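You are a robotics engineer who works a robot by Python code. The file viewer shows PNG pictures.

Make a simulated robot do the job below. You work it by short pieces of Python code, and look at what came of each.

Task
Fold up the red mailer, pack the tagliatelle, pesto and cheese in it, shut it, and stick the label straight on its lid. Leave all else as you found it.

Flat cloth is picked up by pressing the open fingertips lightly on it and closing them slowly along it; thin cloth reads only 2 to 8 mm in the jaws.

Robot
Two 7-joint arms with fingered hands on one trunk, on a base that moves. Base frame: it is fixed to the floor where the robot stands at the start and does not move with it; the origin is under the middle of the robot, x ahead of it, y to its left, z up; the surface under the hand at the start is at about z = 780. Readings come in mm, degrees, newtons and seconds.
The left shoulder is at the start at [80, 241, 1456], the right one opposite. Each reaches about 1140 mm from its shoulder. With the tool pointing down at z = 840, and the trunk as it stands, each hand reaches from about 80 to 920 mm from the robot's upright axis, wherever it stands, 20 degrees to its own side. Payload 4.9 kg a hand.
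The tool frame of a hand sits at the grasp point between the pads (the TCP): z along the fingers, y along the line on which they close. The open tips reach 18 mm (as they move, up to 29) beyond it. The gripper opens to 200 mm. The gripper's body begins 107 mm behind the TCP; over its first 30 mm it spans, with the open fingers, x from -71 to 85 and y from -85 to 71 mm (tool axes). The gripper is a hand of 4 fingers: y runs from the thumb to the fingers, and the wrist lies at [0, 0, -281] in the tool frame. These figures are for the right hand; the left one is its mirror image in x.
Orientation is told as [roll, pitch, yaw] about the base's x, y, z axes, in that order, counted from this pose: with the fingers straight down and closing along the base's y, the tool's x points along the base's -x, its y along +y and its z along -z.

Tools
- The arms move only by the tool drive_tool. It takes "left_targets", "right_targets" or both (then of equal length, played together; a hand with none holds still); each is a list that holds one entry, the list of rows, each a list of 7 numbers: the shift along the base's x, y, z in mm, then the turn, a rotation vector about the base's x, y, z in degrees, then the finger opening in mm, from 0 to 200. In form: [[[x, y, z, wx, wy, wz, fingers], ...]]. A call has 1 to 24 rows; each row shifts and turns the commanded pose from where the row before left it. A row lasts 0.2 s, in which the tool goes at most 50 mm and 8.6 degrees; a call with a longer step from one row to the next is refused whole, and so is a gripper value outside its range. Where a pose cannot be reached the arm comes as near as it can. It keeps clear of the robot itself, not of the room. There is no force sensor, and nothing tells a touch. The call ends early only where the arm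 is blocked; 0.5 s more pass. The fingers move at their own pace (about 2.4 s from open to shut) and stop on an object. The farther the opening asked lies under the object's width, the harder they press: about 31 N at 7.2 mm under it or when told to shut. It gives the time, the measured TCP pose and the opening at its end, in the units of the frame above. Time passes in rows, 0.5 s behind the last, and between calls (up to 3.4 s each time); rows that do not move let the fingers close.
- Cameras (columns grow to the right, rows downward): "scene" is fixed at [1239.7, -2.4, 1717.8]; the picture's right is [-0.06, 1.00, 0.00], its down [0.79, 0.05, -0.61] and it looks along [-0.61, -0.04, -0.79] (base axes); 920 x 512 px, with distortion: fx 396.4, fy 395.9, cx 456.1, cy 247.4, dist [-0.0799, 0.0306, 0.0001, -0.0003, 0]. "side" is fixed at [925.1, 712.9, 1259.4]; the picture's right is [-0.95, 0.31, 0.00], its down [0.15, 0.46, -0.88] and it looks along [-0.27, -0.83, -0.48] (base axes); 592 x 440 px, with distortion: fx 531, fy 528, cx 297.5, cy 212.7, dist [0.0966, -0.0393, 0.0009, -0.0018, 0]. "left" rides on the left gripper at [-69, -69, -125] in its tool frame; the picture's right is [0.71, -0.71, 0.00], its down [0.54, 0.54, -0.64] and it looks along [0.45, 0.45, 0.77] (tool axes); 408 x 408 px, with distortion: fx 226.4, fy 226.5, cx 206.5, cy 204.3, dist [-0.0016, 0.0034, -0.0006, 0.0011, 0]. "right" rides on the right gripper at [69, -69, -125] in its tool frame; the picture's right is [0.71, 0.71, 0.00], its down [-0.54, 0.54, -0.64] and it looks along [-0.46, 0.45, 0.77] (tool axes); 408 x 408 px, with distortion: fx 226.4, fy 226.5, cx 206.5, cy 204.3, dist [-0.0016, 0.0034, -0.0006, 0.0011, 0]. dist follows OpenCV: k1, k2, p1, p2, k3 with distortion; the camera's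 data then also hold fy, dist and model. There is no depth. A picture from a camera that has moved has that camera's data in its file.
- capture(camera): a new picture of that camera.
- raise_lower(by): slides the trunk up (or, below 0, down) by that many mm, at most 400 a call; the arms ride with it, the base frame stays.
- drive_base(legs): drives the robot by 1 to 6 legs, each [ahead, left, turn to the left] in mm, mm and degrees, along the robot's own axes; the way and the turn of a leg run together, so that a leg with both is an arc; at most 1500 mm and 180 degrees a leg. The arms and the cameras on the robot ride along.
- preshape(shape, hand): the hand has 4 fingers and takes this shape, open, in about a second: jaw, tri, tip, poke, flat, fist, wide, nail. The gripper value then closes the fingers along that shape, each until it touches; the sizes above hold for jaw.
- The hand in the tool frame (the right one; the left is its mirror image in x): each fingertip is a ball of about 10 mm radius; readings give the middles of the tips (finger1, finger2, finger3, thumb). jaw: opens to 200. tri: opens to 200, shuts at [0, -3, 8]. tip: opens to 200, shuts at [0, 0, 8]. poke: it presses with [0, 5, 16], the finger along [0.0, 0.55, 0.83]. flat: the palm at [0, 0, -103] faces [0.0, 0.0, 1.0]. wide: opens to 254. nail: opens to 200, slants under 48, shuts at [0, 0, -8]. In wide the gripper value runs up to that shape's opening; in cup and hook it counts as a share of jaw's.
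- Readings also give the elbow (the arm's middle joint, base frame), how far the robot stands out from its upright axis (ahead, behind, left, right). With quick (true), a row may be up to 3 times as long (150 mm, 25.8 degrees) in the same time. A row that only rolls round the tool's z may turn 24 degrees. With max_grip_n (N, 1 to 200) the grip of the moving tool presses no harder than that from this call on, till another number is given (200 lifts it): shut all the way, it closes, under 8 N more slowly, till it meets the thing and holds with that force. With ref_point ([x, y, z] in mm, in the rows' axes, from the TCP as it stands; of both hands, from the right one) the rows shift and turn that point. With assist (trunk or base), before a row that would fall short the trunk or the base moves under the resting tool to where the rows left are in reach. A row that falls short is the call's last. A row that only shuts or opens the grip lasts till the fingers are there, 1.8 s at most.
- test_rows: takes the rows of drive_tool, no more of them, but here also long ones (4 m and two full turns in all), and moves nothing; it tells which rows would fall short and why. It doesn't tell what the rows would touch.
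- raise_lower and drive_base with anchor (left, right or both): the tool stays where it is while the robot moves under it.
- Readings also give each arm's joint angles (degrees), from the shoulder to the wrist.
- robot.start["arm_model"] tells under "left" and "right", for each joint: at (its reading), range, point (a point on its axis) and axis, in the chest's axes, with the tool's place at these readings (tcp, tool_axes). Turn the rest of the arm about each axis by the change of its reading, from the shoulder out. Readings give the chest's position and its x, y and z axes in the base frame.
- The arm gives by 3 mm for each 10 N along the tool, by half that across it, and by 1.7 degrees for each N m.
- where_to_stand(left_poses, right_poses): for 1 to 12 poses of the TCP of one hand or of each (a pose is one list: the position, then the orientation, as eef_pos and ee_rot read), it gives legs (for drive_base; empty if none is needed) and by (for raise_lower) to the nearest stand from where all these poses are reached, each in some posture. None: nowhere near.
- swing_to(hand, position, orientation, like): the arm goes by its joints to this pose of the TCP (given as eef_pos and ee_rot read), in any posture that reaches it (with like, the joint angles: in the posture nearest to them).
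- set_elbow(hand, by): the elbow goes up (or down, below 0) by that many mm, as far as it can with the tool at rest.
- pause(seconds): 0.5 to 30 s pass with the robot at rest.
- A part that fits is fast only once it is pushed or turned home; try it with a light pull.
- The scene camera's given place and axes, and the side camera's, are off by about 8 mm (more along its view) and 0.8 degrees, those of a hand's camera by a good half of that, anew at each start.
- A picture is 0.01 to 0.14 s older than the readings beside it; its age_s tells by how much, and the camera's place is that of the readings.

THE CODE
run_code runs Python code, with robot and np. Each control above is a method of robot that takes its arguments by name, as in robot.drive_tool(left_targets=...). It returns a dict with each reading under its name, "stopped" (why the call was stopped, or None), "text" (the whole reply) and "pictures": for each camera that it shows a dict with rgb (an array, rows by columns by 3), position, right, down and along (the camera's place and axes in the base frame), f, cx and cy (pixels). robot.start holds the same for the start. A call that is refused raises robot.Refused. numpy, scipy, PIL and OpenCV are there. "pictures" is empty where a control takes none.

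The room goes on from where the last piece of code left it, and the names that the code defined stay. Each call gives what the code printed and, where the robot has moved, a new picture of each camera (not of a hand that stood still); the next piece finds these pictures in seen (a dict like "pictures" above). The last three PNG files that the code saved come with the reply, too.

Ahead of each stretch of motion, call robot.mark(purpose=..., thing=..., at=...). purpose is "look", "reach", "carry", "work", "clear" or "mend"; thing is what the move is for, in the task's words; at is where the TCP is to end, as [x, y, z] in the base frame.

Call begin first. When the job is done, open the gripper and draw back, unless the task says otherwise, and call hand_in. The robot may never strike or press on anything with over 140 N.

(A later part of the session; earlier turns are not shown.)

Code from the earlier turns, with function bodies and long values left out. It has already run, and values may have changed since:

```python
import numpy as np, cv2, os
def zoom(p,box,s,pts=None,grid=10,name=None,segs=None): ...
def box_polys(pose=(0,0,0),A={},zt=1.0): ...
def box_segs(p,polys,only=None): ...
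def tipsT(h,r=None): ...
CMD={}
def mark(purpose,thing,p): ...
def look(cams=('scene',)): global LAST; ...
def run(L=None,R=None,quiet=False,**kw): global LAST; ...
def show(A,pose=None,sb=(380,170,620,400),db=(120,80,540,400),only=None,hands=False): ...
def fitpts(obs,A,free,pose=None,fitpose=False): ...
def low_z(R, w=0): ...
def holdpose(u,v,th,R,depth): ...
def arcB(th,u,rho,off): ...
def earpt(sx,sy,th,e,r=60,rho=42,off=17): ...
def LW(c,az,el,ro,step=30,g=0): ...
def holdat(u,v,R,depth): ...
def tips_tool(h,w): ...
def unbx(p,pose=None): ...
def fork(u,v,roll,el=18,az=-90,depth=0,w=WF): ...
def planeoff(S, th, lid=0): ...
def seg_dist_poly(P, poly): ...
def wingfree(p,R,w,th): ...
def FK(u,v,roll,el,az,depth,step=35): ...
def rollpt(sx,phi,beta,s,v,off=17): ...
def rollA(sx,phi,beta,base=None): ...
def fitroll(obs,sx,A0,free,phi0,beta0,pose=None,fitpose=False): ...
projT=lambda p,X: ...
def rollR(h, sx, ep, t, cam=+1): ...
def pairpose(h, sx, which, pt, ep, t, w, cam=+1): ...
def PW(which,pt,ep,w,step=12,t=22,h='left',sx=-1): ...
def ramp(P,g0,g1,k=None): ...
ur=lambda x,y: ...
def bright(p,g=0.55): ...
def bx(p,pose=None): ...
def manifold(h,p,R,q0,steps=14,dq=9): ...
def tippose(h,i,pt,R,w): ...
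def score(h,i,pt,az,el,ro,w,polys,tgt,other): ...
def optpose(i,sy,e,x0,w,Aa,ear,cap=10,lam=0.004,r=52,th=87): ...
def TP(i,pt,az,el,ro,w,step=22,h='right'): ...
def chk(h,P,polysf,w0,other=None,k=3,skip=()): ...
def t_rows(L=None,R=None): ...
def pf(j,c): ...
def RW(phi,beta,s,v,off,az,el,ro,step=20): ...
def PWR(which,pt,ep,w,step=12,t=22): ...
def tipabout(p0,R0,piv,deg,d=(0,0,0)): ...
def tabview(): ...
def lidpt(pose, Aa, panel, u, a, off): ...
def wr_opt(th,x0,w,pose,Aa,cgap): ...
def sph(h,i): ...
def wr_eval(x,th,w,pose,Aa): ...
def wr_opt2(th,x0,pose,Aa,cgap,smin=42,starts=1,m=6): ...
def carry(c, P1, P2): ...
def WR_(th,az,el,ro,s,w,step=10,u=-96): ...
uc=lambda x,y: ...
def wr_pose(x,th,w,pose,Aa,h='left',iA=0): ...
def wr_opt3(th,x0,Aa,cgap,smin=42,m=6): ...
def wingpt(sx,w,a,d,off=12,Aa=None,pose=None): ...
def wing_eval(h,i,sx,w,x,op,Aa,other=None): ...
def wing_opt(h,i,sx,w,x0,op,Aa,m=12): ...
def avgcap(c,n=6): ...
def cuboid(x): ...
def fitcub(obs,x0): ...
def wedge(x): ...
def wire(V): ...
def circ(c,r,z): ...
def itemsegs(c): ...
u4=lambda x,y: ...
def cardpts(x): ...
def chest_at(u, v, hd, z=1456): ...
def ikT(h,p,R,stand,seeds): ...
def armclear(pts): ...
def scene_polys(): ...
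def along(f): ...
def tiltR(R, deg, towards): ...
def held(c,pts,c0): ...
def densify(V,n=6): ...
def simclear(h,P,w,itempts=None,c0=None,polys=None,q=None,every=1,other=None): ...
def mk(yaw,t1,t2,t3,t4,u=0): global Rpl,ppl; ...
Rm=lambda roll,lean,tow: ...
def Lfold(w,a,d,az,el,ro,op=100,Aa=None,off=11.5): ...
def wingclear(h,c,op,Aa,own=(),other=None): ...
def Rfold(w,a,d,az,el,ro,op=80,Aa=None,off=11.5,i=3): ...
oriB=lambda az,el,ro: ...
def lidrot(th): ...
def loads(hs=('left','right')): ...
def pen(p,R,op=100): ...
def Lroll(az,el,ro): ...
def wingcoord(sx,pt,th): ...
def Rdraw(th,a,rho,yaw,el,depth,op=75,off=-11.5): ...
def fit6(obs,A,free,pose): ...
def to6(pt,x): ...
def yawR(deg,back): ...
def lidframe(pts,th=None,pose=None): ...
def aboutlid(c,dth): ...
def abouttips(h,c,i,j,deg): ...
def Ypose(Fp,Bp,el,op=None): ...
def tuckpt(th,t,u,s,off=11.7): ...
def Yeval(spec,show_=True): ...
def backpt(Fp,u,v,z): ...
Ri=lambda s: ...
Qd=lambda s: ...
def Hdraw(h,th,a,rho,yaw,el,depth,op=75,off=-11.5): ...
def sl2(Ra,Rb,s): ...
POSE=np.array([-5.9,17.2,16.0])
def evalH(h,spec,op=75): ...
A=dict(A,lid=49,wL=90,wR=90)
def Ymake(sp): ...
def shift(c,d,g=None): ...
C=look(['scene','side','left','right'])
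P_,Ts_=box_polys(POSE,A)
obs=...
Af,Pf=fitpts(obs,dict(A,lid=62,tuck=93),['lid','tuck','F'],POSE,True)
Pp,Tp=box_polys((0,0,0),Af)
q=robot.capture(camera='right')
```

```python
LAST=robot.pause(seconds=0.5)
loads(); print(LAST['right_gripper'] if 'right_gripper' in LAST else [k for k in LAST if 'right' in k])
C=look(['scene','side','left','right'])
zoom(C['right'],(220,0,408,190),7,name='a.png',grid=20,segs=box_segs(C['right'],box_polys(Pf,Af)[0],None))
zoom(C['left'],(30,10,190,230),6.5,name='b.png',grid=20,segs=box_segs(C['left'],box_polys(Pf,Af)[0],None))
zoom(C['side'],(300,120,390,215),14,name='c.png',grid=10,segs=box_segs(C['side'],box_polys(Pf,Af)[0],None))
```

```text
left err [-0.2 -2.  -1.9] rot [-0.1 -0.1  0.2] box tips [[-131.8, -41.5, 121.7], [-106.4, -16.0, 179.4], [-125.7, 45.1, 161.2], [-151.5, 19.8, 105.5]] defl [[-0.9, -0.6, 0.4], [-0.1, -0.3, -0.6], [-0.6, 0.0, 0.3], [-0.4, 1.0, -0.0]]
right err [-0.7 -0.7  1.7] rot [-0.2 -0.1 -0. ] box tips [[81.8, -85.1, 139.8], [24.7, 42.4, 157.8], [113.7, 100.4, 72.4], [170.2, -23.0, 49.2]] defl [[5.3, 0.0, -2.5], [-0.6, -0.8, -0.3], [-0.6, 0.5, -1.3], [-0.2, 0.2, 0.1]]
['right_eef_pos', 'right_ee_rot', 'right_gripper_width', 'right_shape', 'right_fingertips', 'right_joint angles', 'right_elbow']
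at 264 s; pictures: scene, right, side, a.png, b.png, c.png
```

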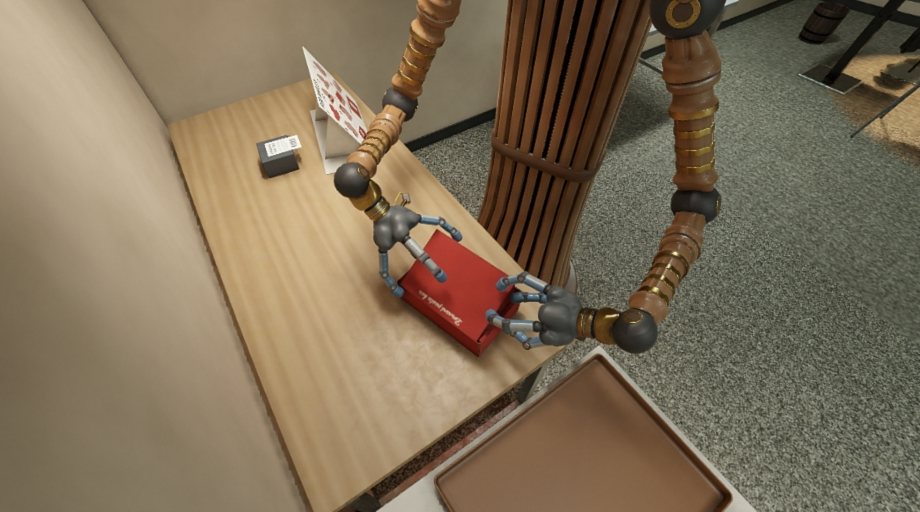

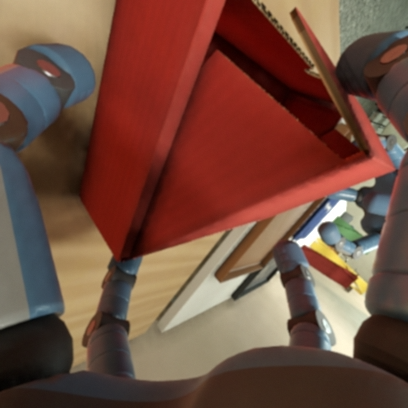

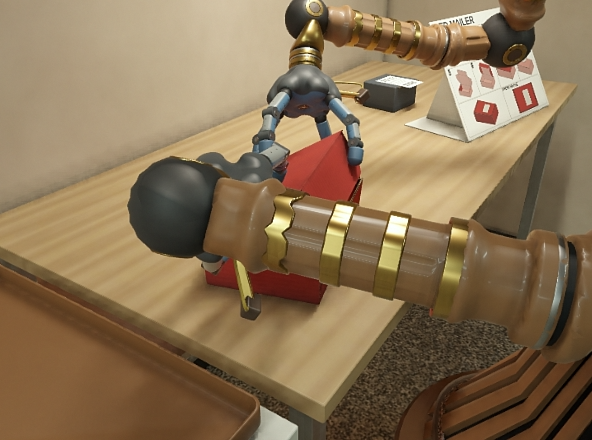

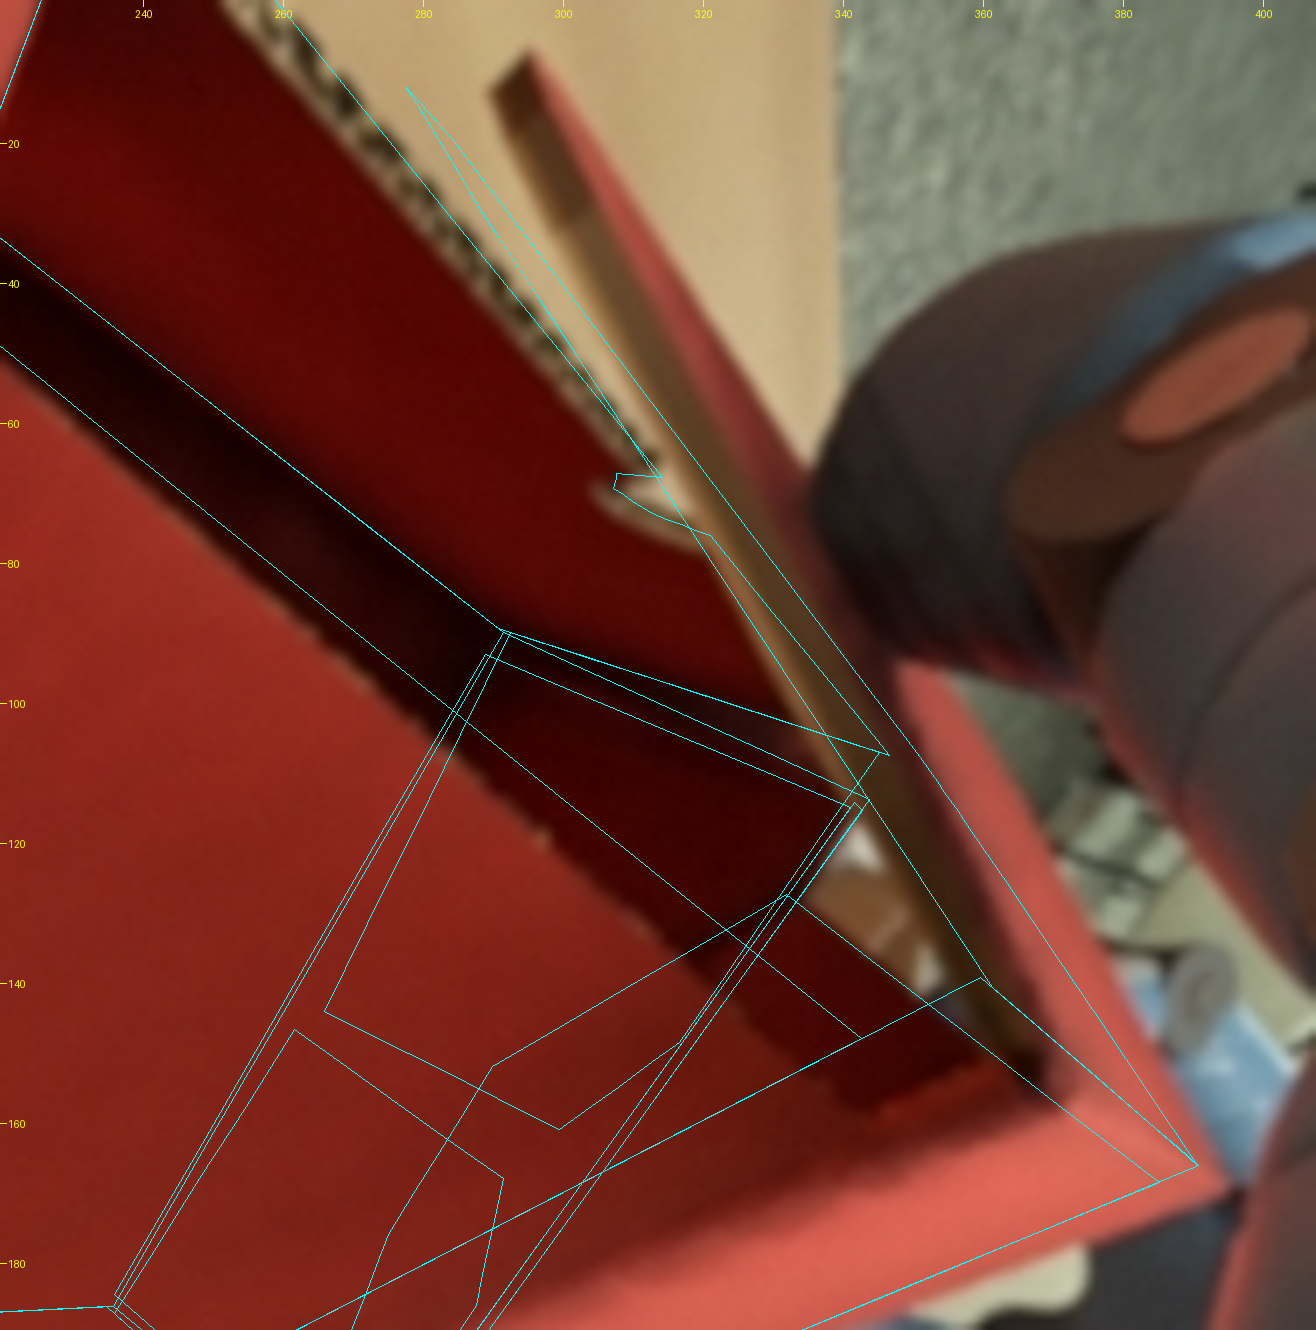

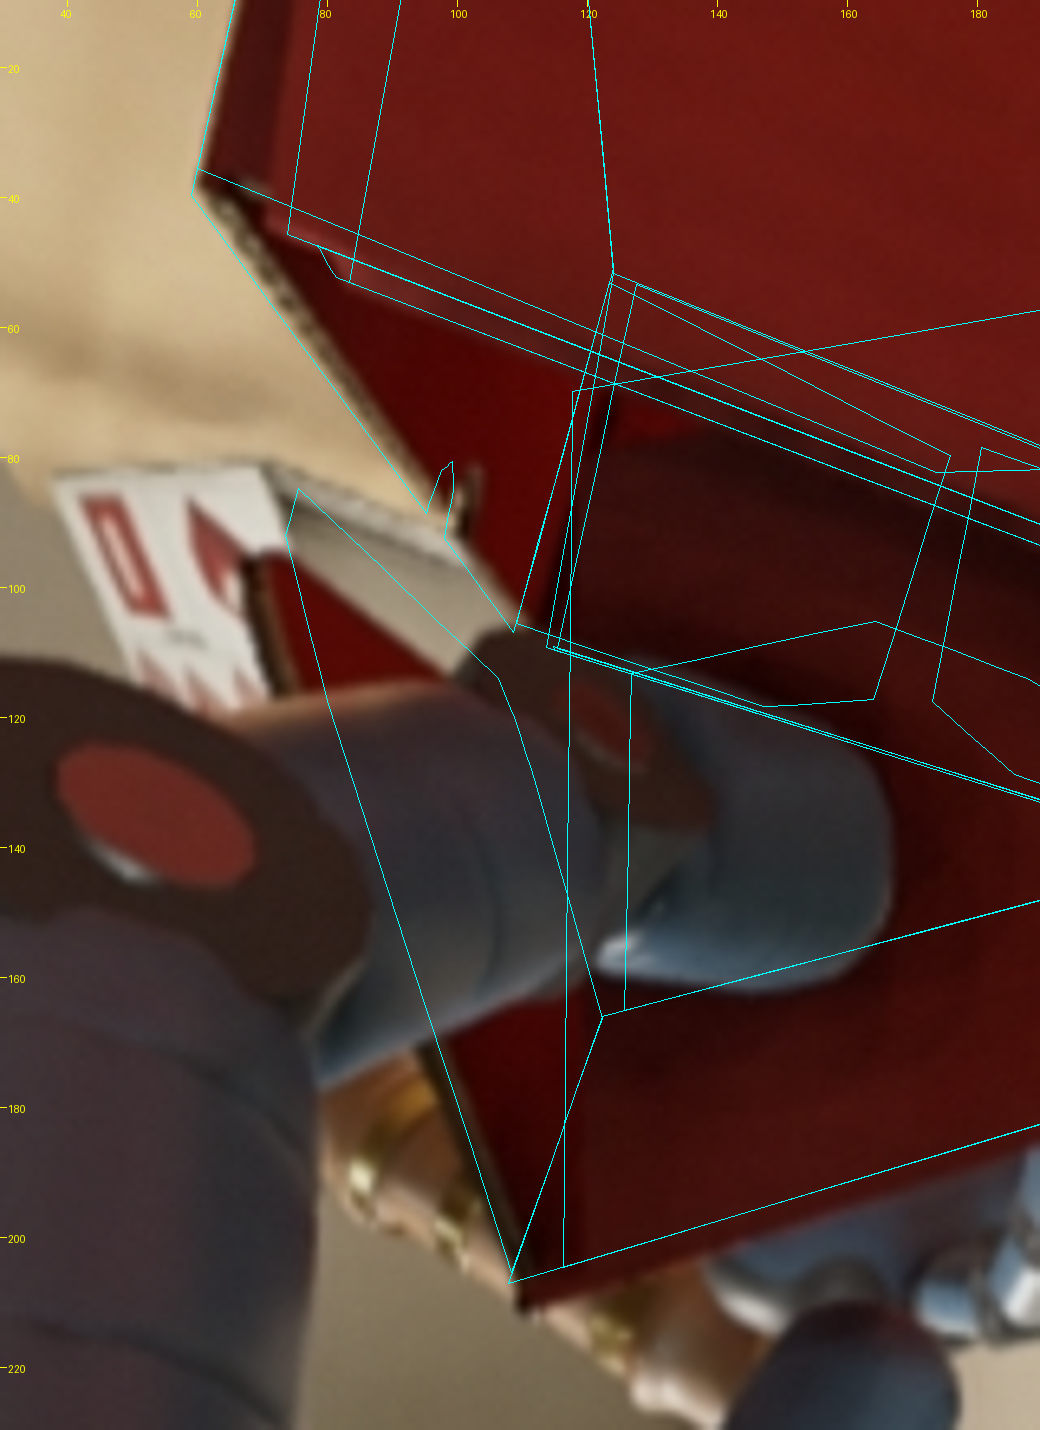

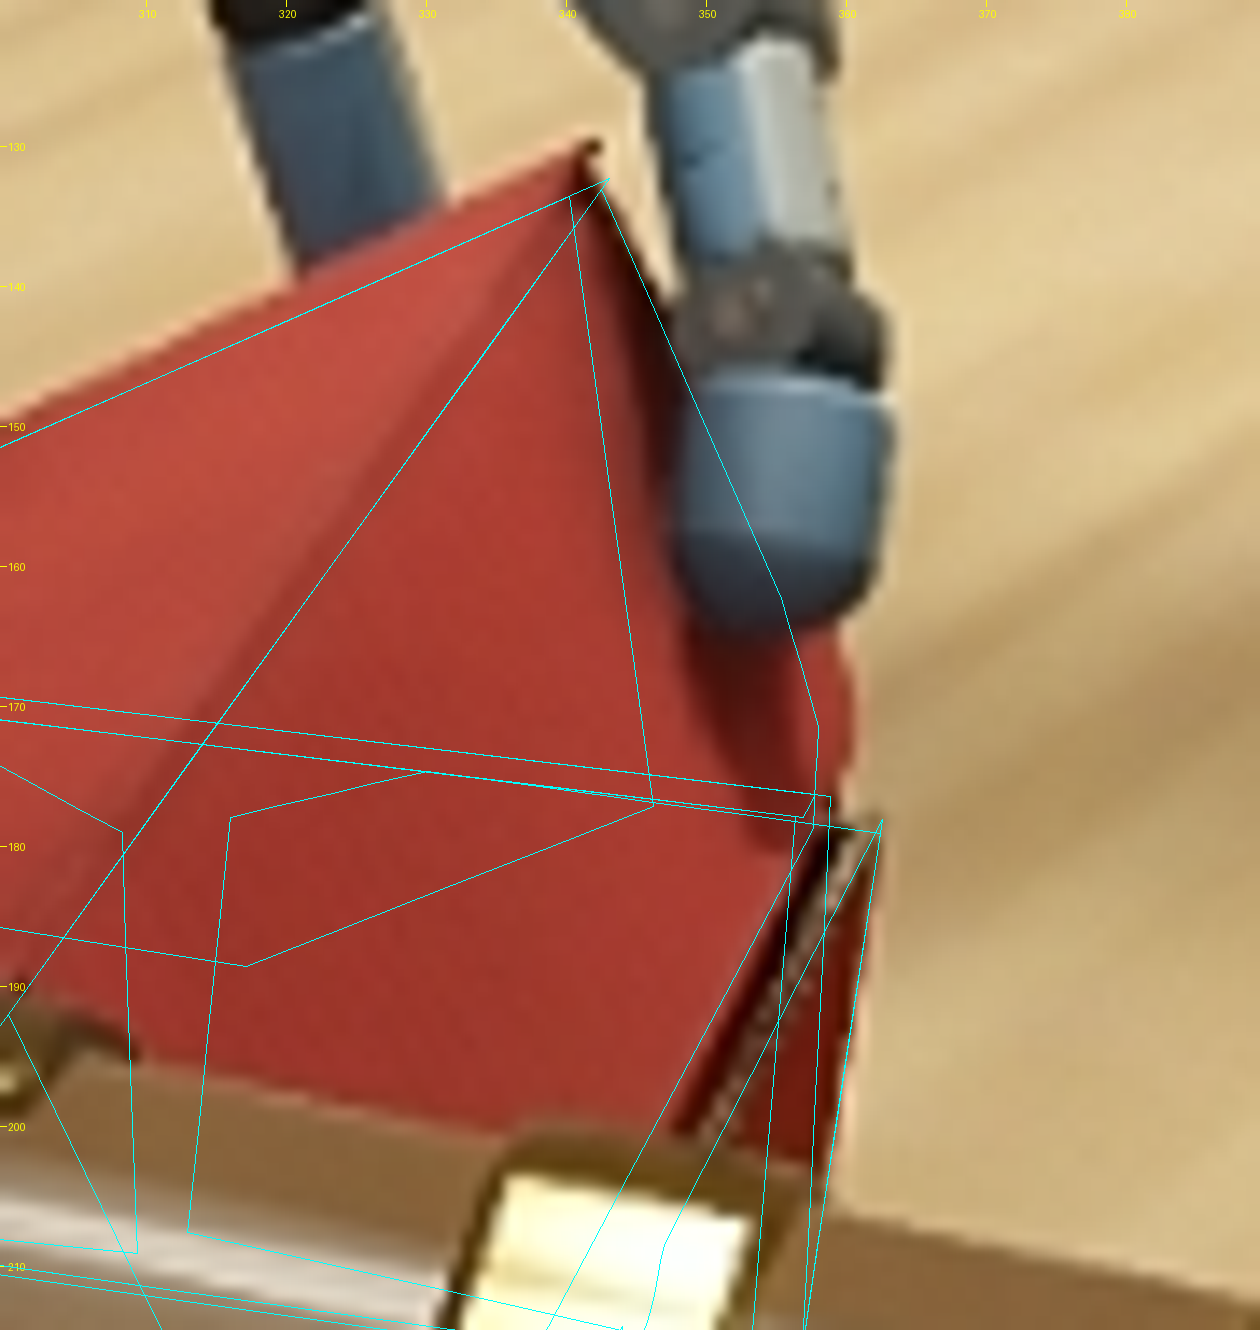

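```python
print(LAST['right_gripper_width'])
c=CMD['right']; x=c[1][:,0]
PF2=[(c[0]-2.5*x,c[1],169),(c[0]-5*x,c[1],164)]
mark('work','red mailer: tuck flap',PF2[-1][0])
run(None,PF2)
C=look(['scene','side','left','right'])
loads()
Ag=dict(Af,lid=61.5,tuck=102,F=86)
zoom(C['right'],(200,0,408,190),6.5,name='a.png',grid=20,segs=box_segs(C['right'],box_polys(Pf,Ag)[0],['tuck','F','lid']))
zoom(C['left'],(30,10,190,230),6.5,name='b.png',grid=20,segs=box_segs(C['left'],box_polys(Pf,Ag)[0],['tuck','F','lid']))
zoom(C['side'],(300,120,390,215),14,name='c.png',grid=10,segs=box_segs(C['side'],box_polys(Pf,Ag)[0],['tuck','F','lid']))
```

```text
175.6
left pos [-136.7  -19.2  145.9] err [-0.1 -2.1 -1.9] roterr [-0.1 -0.1  0.1] azelroll [64.3 27.9 27.5] w 74.4 q [92.9, 27.9, -98.0, 100.0, 89.0, -84.4, -108.9] elbow [-219. -522.  281.]
   tips [[-119.7, -57.5, 123.1], [-103.7, -27.7, 179.4], [-139.0, 25.8, 161.2], [-156.9, -5.5, 105.5]]
right pos [ 88.3  60.4 107.8] err [-1.3 -0.6  1.3] roterr [ 0.2 -0.  -0. ] azelroll [-119.7   49.3   30.1] w 153.5 q [-92.9, -23.8, 77.1, 110.3, 61.9, -88.4, -37.0] elbow [ 545. -133.  265.]
   tips [[92.2, -25.0, 129.3], [20.3, 65.9, 143.3], [74.8, 144.7, 71.0], [151.2, 48.5, 54.1]]
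t 265.2 stopped None chest z 1455.4 {"right joints allow a turn about the tool's z of": [220.0, -140.0]}
left err [-0.1 -2.1 -1.9] rot [-0.1 -0.1  0.1] box tips [[-130.0, -40.4, 123.1], [-106.4, -16.2, 179.4], [-125.5, 45.0, 161.2], [-151.4, 19.8, 105.5]] defl [[0.8, 0.9, 1.5], [-0.1, -0.3, -0.6], [-0.6, 0.0, 0.3], [-0.4, 1.0, -0.0]]
right err [-1.3 -0.6  1.3] rot [ 0.2 -0.  -0. ] box tips [[82.7, -67.6, 129.3], [38.6, 39.6, 143.3], [112.7, 100.3, 71.0], [159.6, -13.2, 54.1]] defl [[-4.3, -0.6, 1.1], [-0.1, -15.7, 1.8], [-0.5, -0.2, 0.4], [-0.2, 9.0, 1.0]]
at 265 s; pictures: scene, right, side, a.png, b.png, c.png
```

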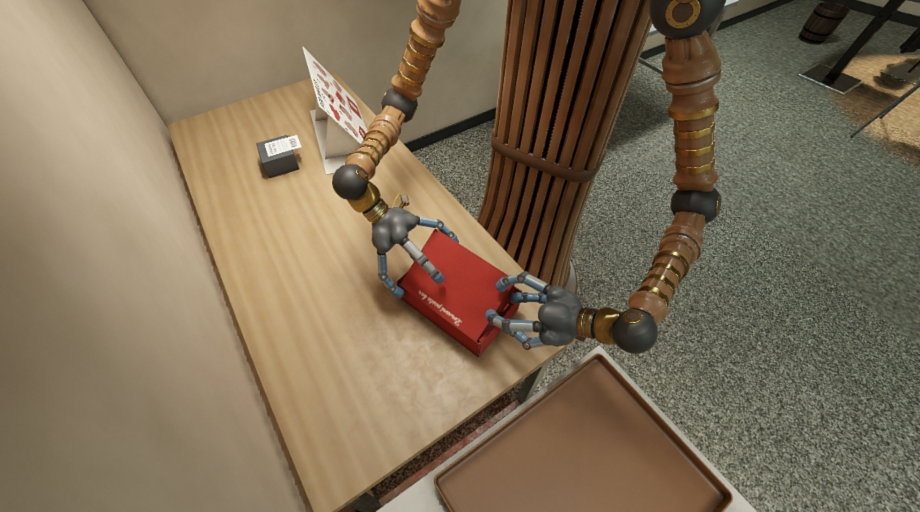

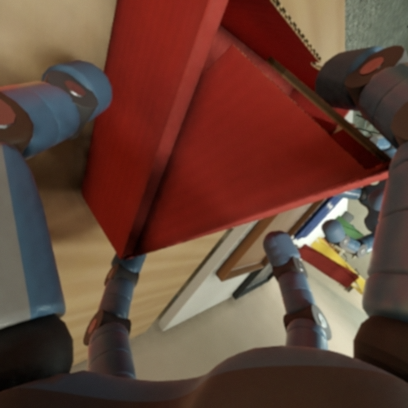

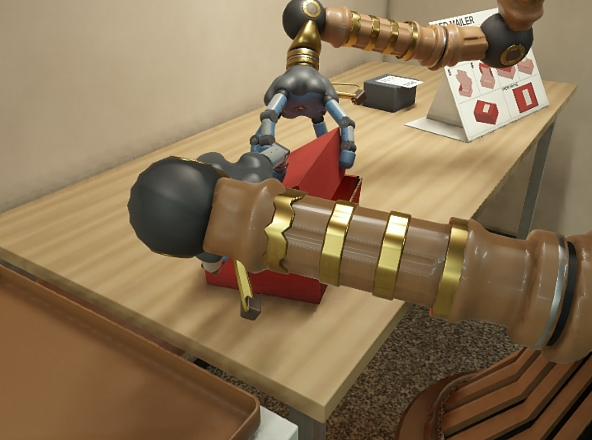

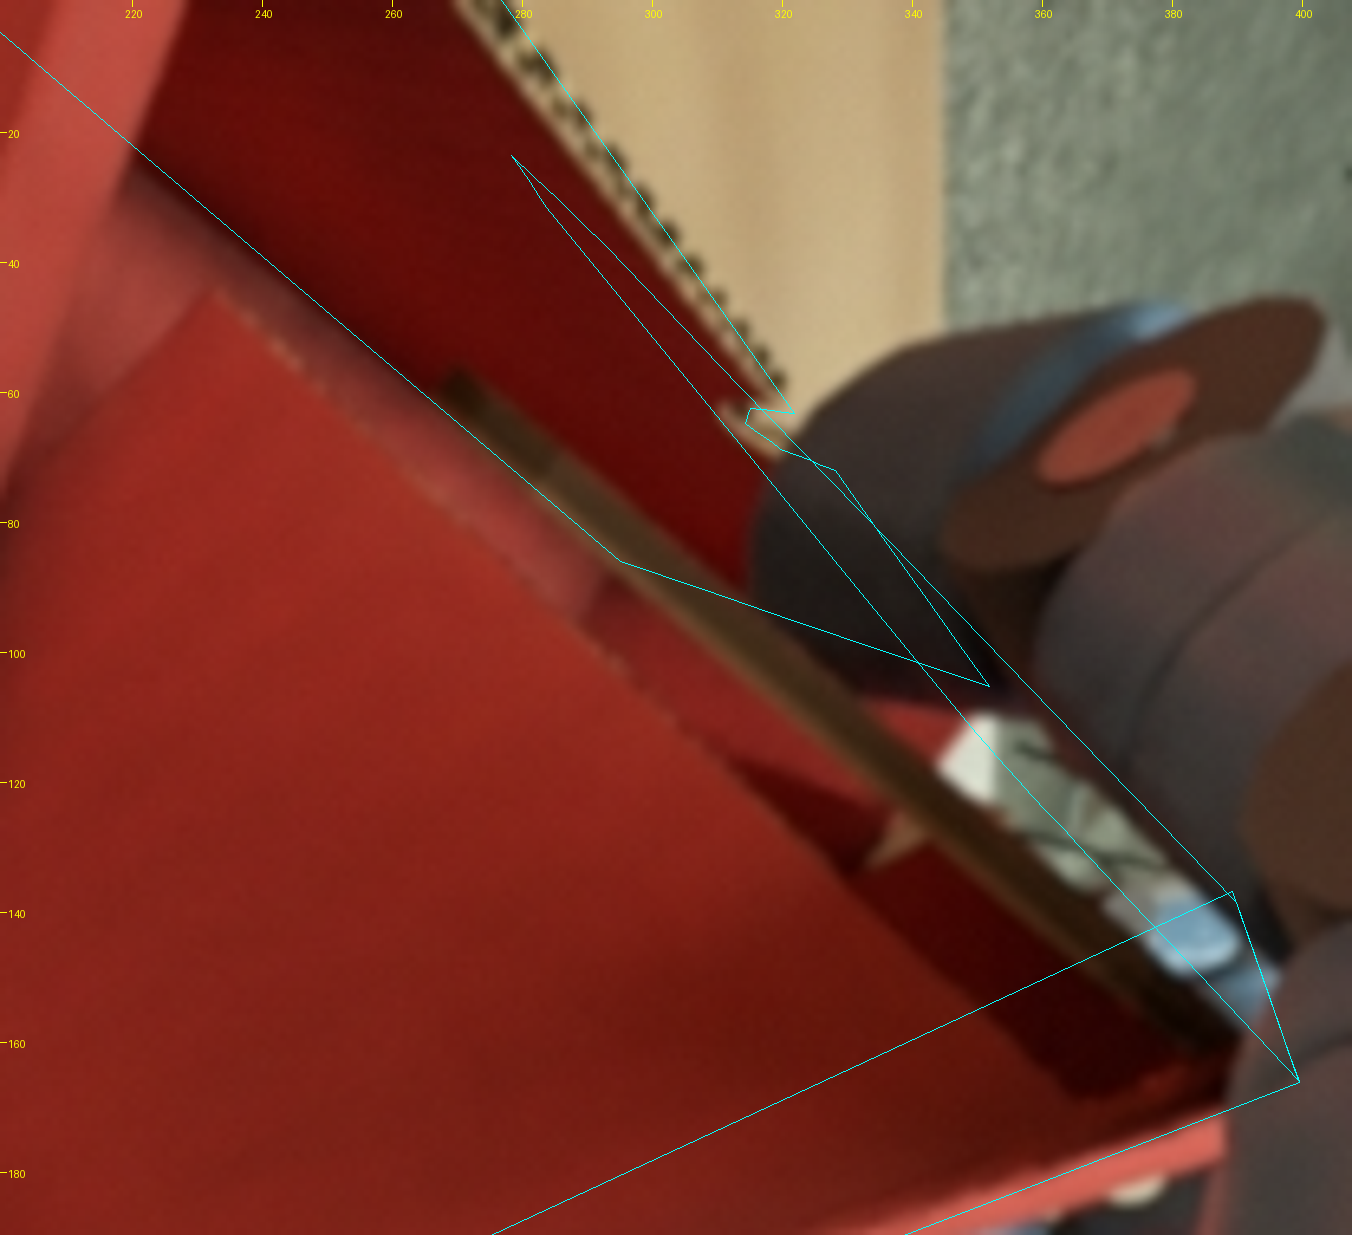

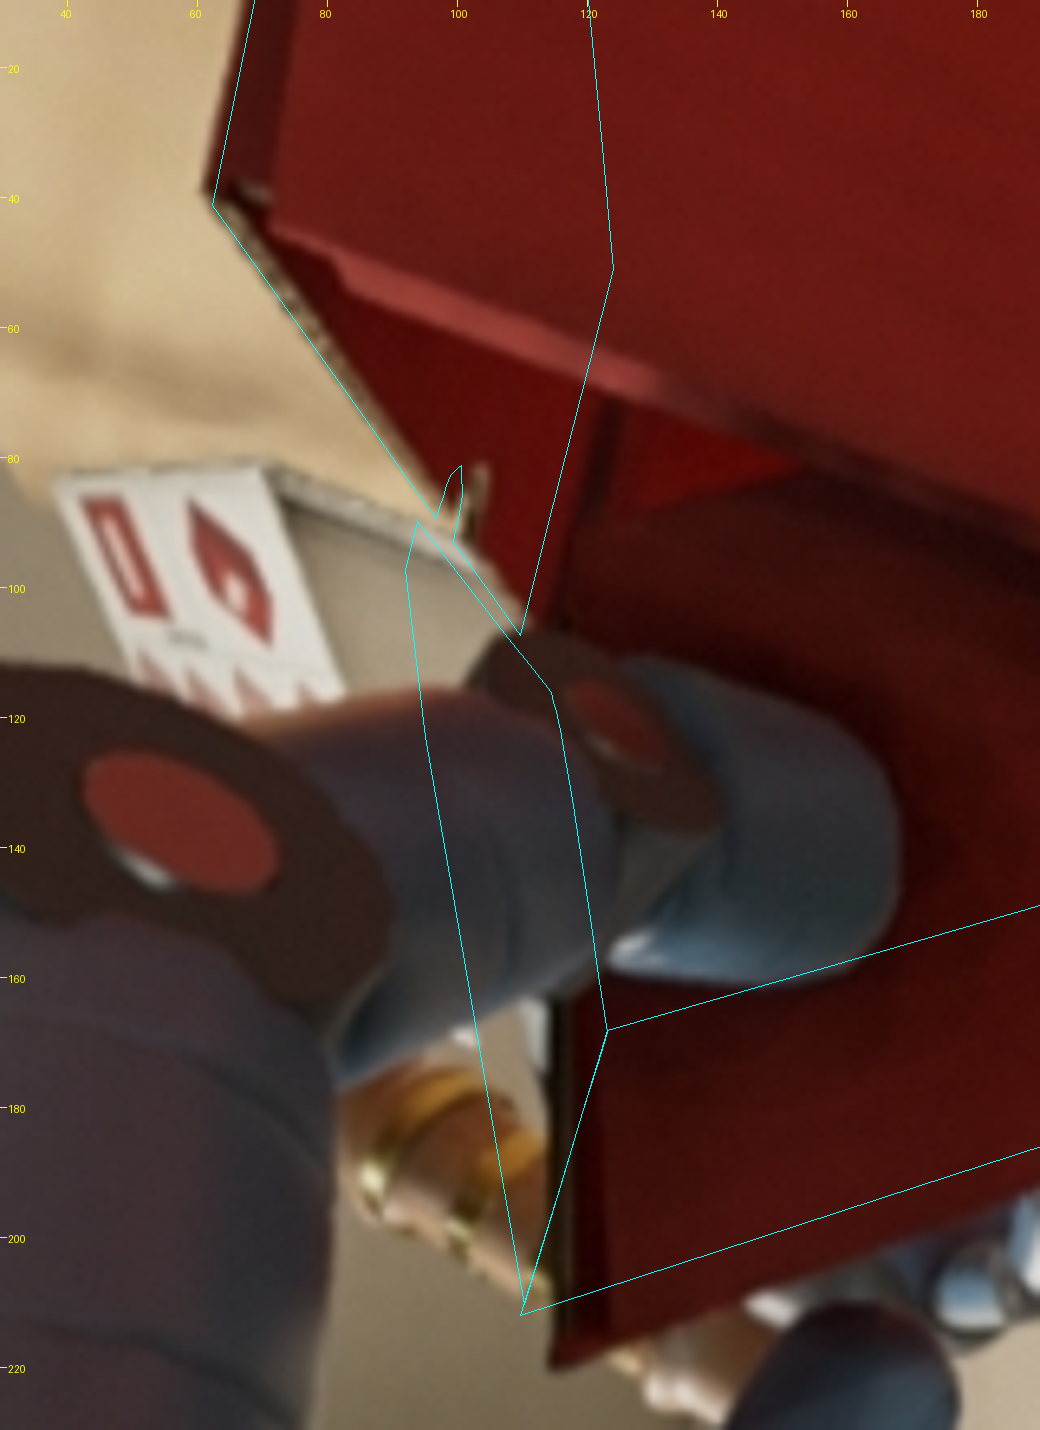

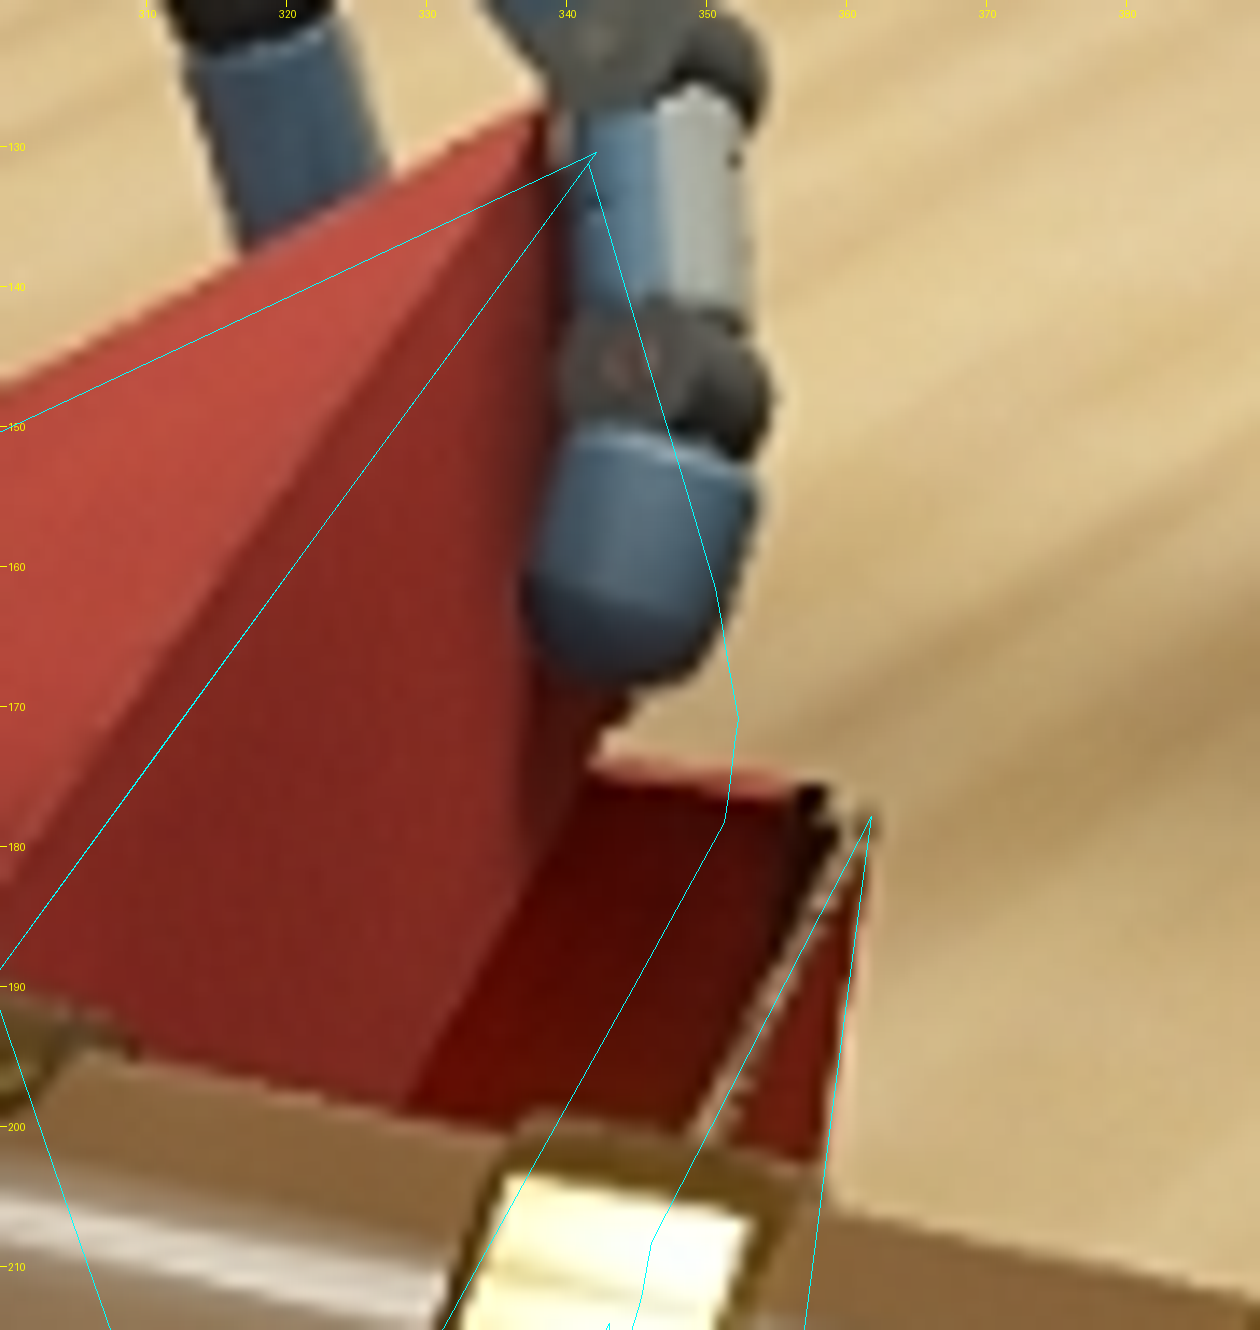

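```python
C=look(['scene','side','left','right'])
zoom(C['right'],(200,0,408,190),6.5,name='a.png',grid=20,segs=box_segs(C['right'],box_polys(Pf,Ag)[0],['tuck','F','lid']))
zoom(C['left'],(30,10,190,230),6.5,name='b.png',grid=20,segs=box_segs(C['left'],box_polys(Pf,Ag)[0],['tuck','F','lid']))
zoom(C['side'],(300,120,390,215),14,name='c.png',grid=10,segs=box_segs(C['side'],box_polys(Pf,Ag)[0],['tuck','F','lid']))
```

```text
at 266 s; pictures: a.png, b.png, c.png
```

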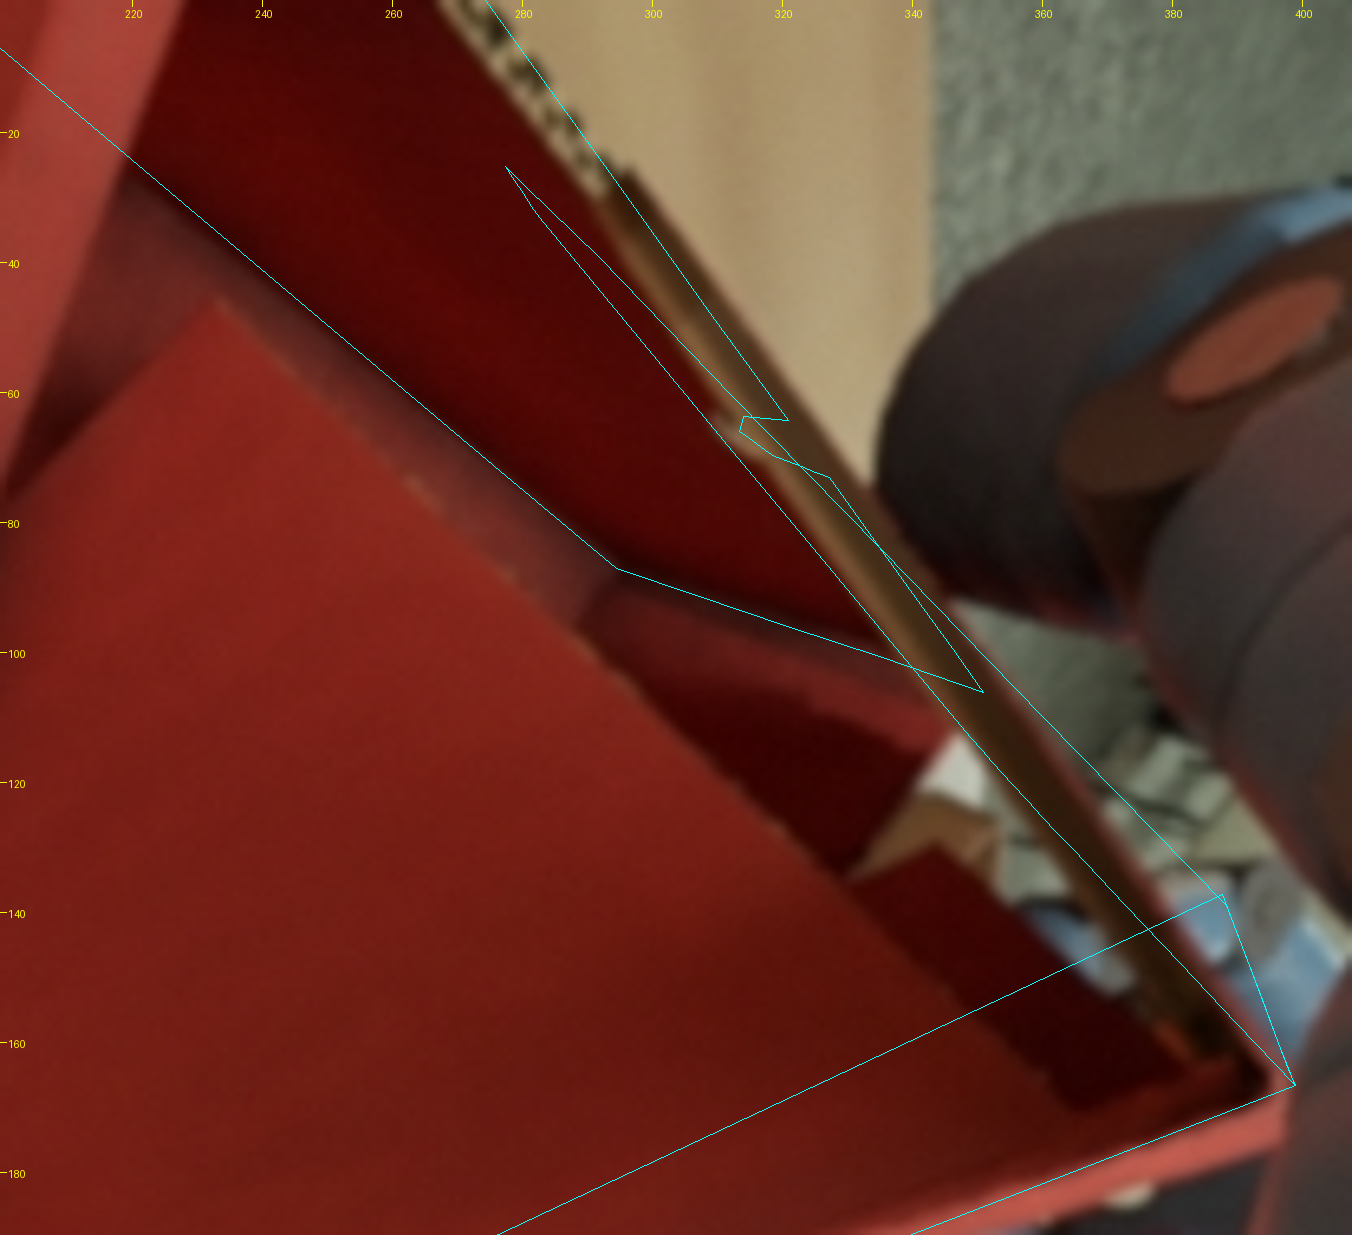

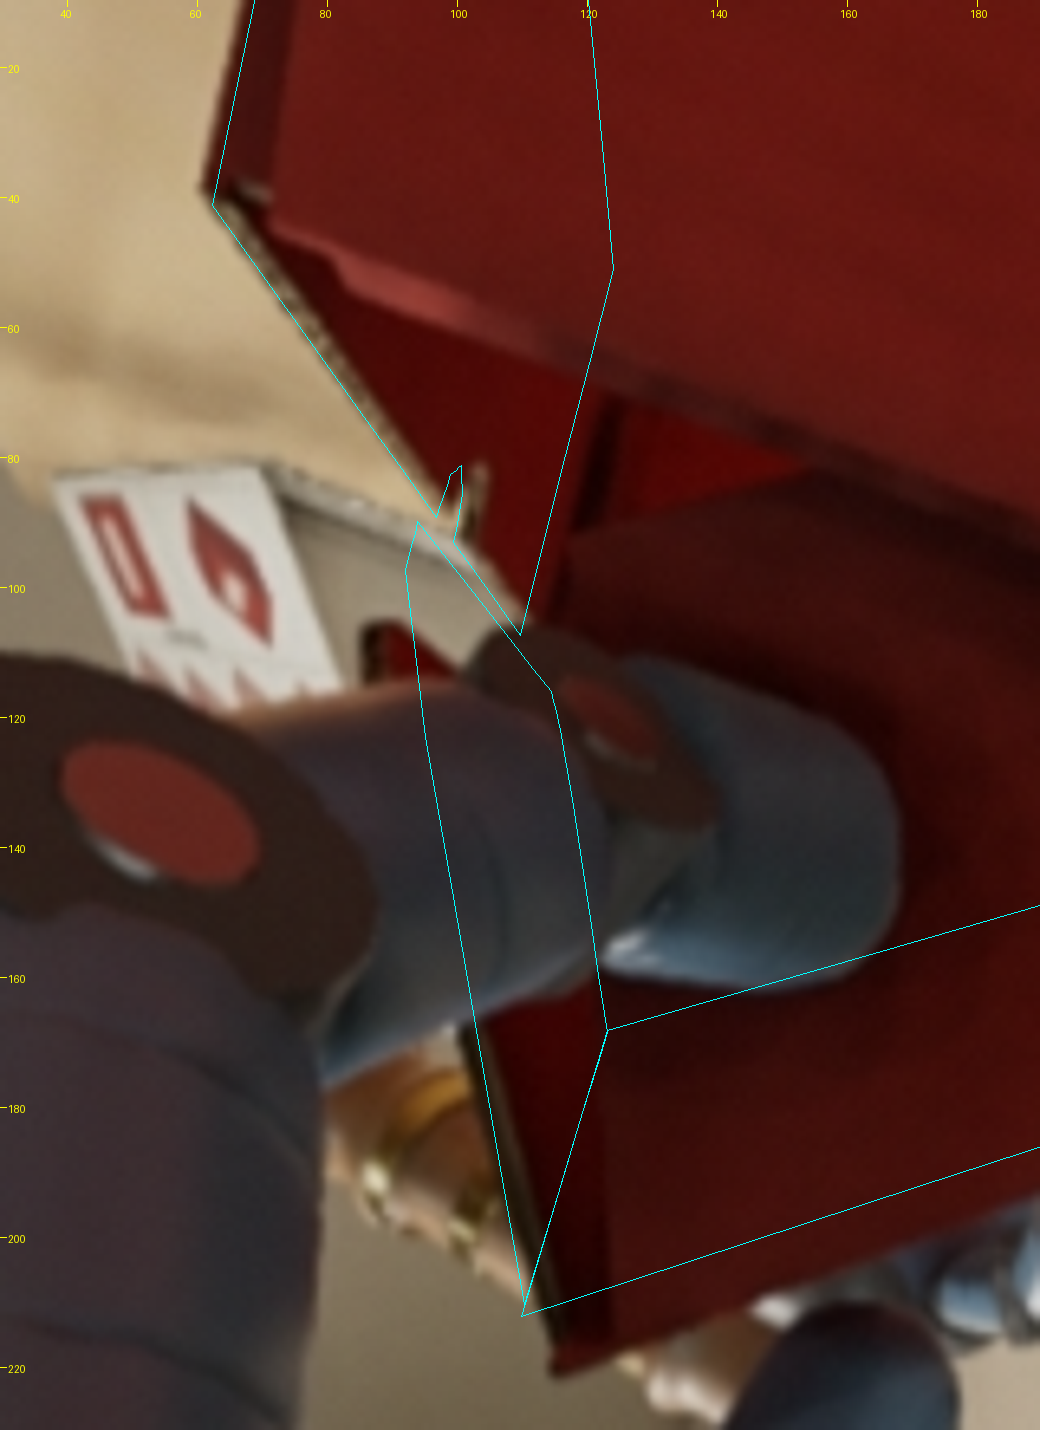

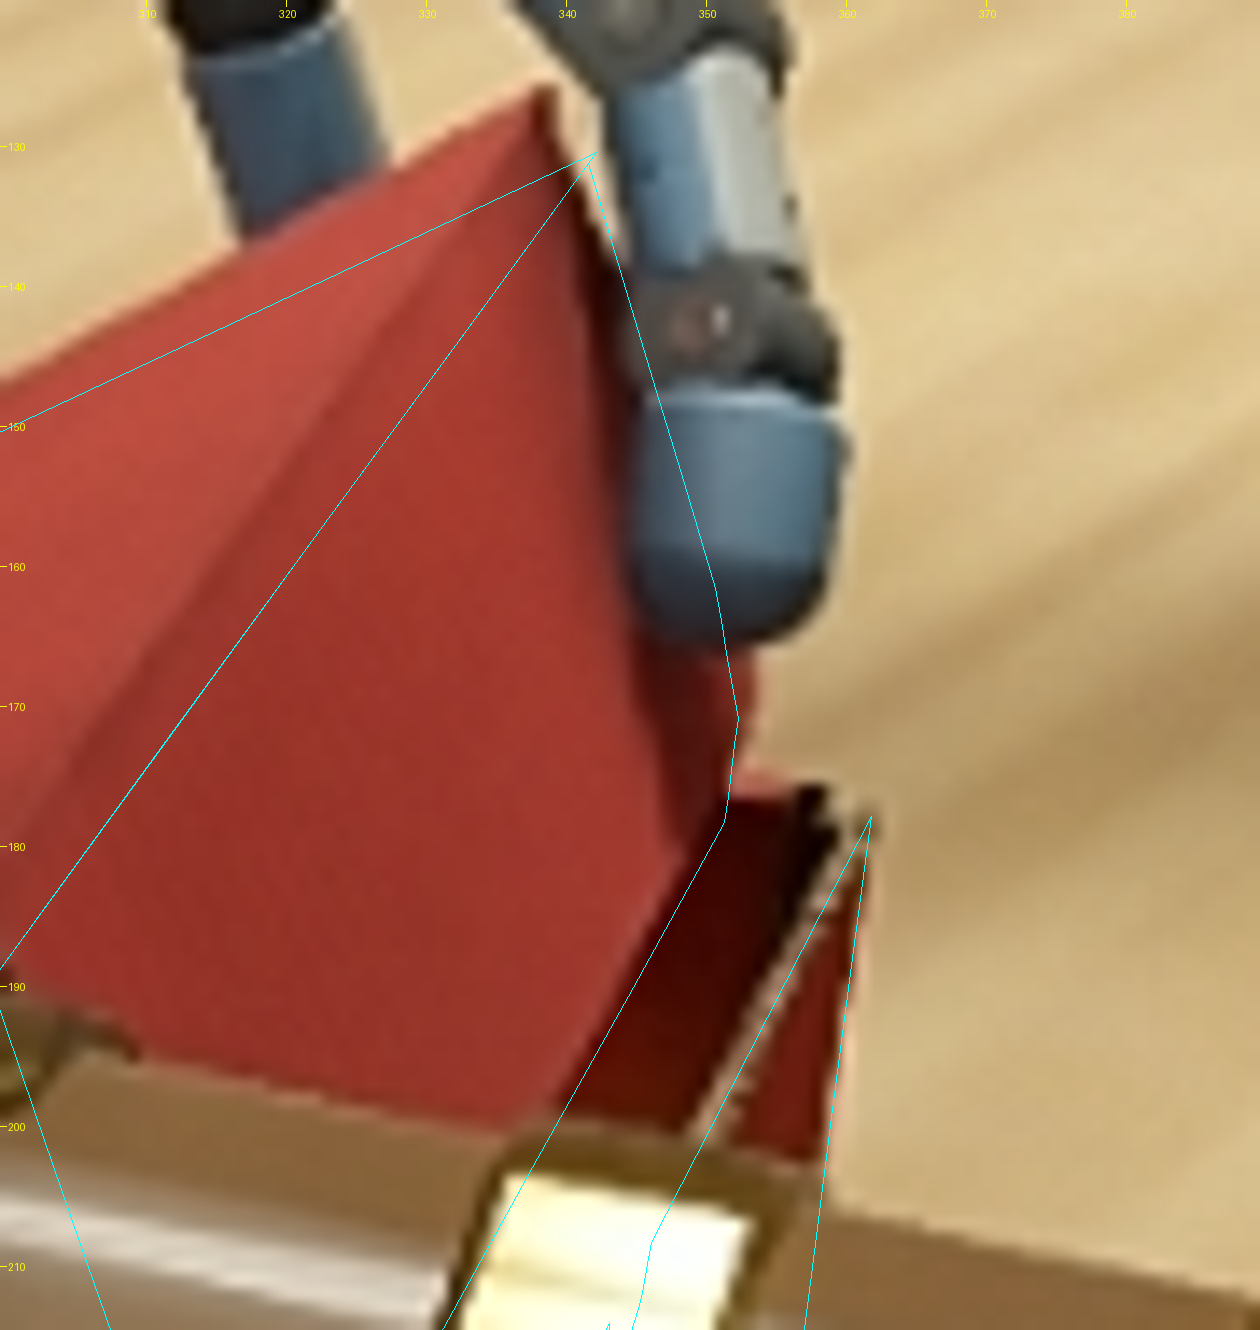

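```python
LAST=robot.pause(seconds=0.5); loads(); print(LAST['right_gripper_width'])
C=look(['scene','side','left','right'])
obs=[('left','F',(-129,-169),(62,39.5)),('left','F',(0,-159),(103,82)),('left','tuck',(-95,414.8),(89,105.5)),('left','lid',(-121,337.5),(115.5,219.5)),
('right','tuck',(95,414.8),(294.5,27.5)),('right','lid',(121,337.5),(393,165)),('right','F',(0,-159),(311,63)),
('side','lid',(121,337.5),(338.7,126.3)),('side','F',(129,-169),(361.5,179)),('scene','B',(-129,86),(477.3,357.3))]
Af,Pf2=fitpts(obs,dict(A,lid=58,tuck=100,F=86),['lid','tuck','F'],Pf,True)
Pp,Tp=box_polys((0,0,0),Af)
print('tuck tip',(Tp['tuck']@[0,414.8,0,1])[:3].round(1),'F top',(Tp['F']@[50,-169,0,1])[:3].round(1))
Tt=box_polys(Pf2,Af)[1]; tp=tipsT('right')
print('f0 in tuck',(np.linalg.solve(Tt['tuck'],np.r_[tp[0],1])[:3]-[0,337.5,0]).round(1),'f2 in B',(np.linalg.solve(Tt['B'],np.r_[tp[2],1])[:3]).round(1))
show(Af,Pf2,sb=(380,180,560,370),db=(150,60,430,330),hands=True)
```

```text
left err [-0.3 -1.9 -1.8] rot [-0.1 -0.1  0.2] box tips [[-131.5, -41.0, 123.2], [-106.5, -15.9, 179.5], [-125.7, 45.2, 161.3], [-151.6, 19.9, 105.6]] defl [[-0.0, 0.5, 0.1], [-0.1, -0.3, -0.6], [-0.6, 0.0, 0.3], [-0.4, 1.0, -0.0]]
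right err [-1.  -0.8  2. ] rot [-0.1 -0.   0.2] box tips [[82.8, -73.7, 135.1], [27.4, 44.2, 153.9], [112.5, 99.9, 71.3], [167.7, -16.6, 51.0]] defl [[2.8, 0.3, -1.3], [0.5, 0.1, 0.7], [-0.5, -0.2, 0.4], [-0.0, -0.2, -0.5]]
166.5
{'lid': 58.8, 'tuck': 98.8, 'F': 84.8} [-2.3 19.4 16.4] [ 0.1  4.4 -2.1  0.1 -0.5 -1.   0.   0.1  0.8  1.7 -0.4 -0.1  0.2 -0.1  0.7 -1.1  0.8 -2.4 -1.2 -1.8]
tuck tip [  0.  -83.6 106. ] F top [ 50.  -93.5  83.7]
f0 in tuck [78.3 47.4 -4.5] f2 in B [109.2 156.7  -9.6]
at 266 s; pictures: scene, right, side, a.png, b.png, c.png
```

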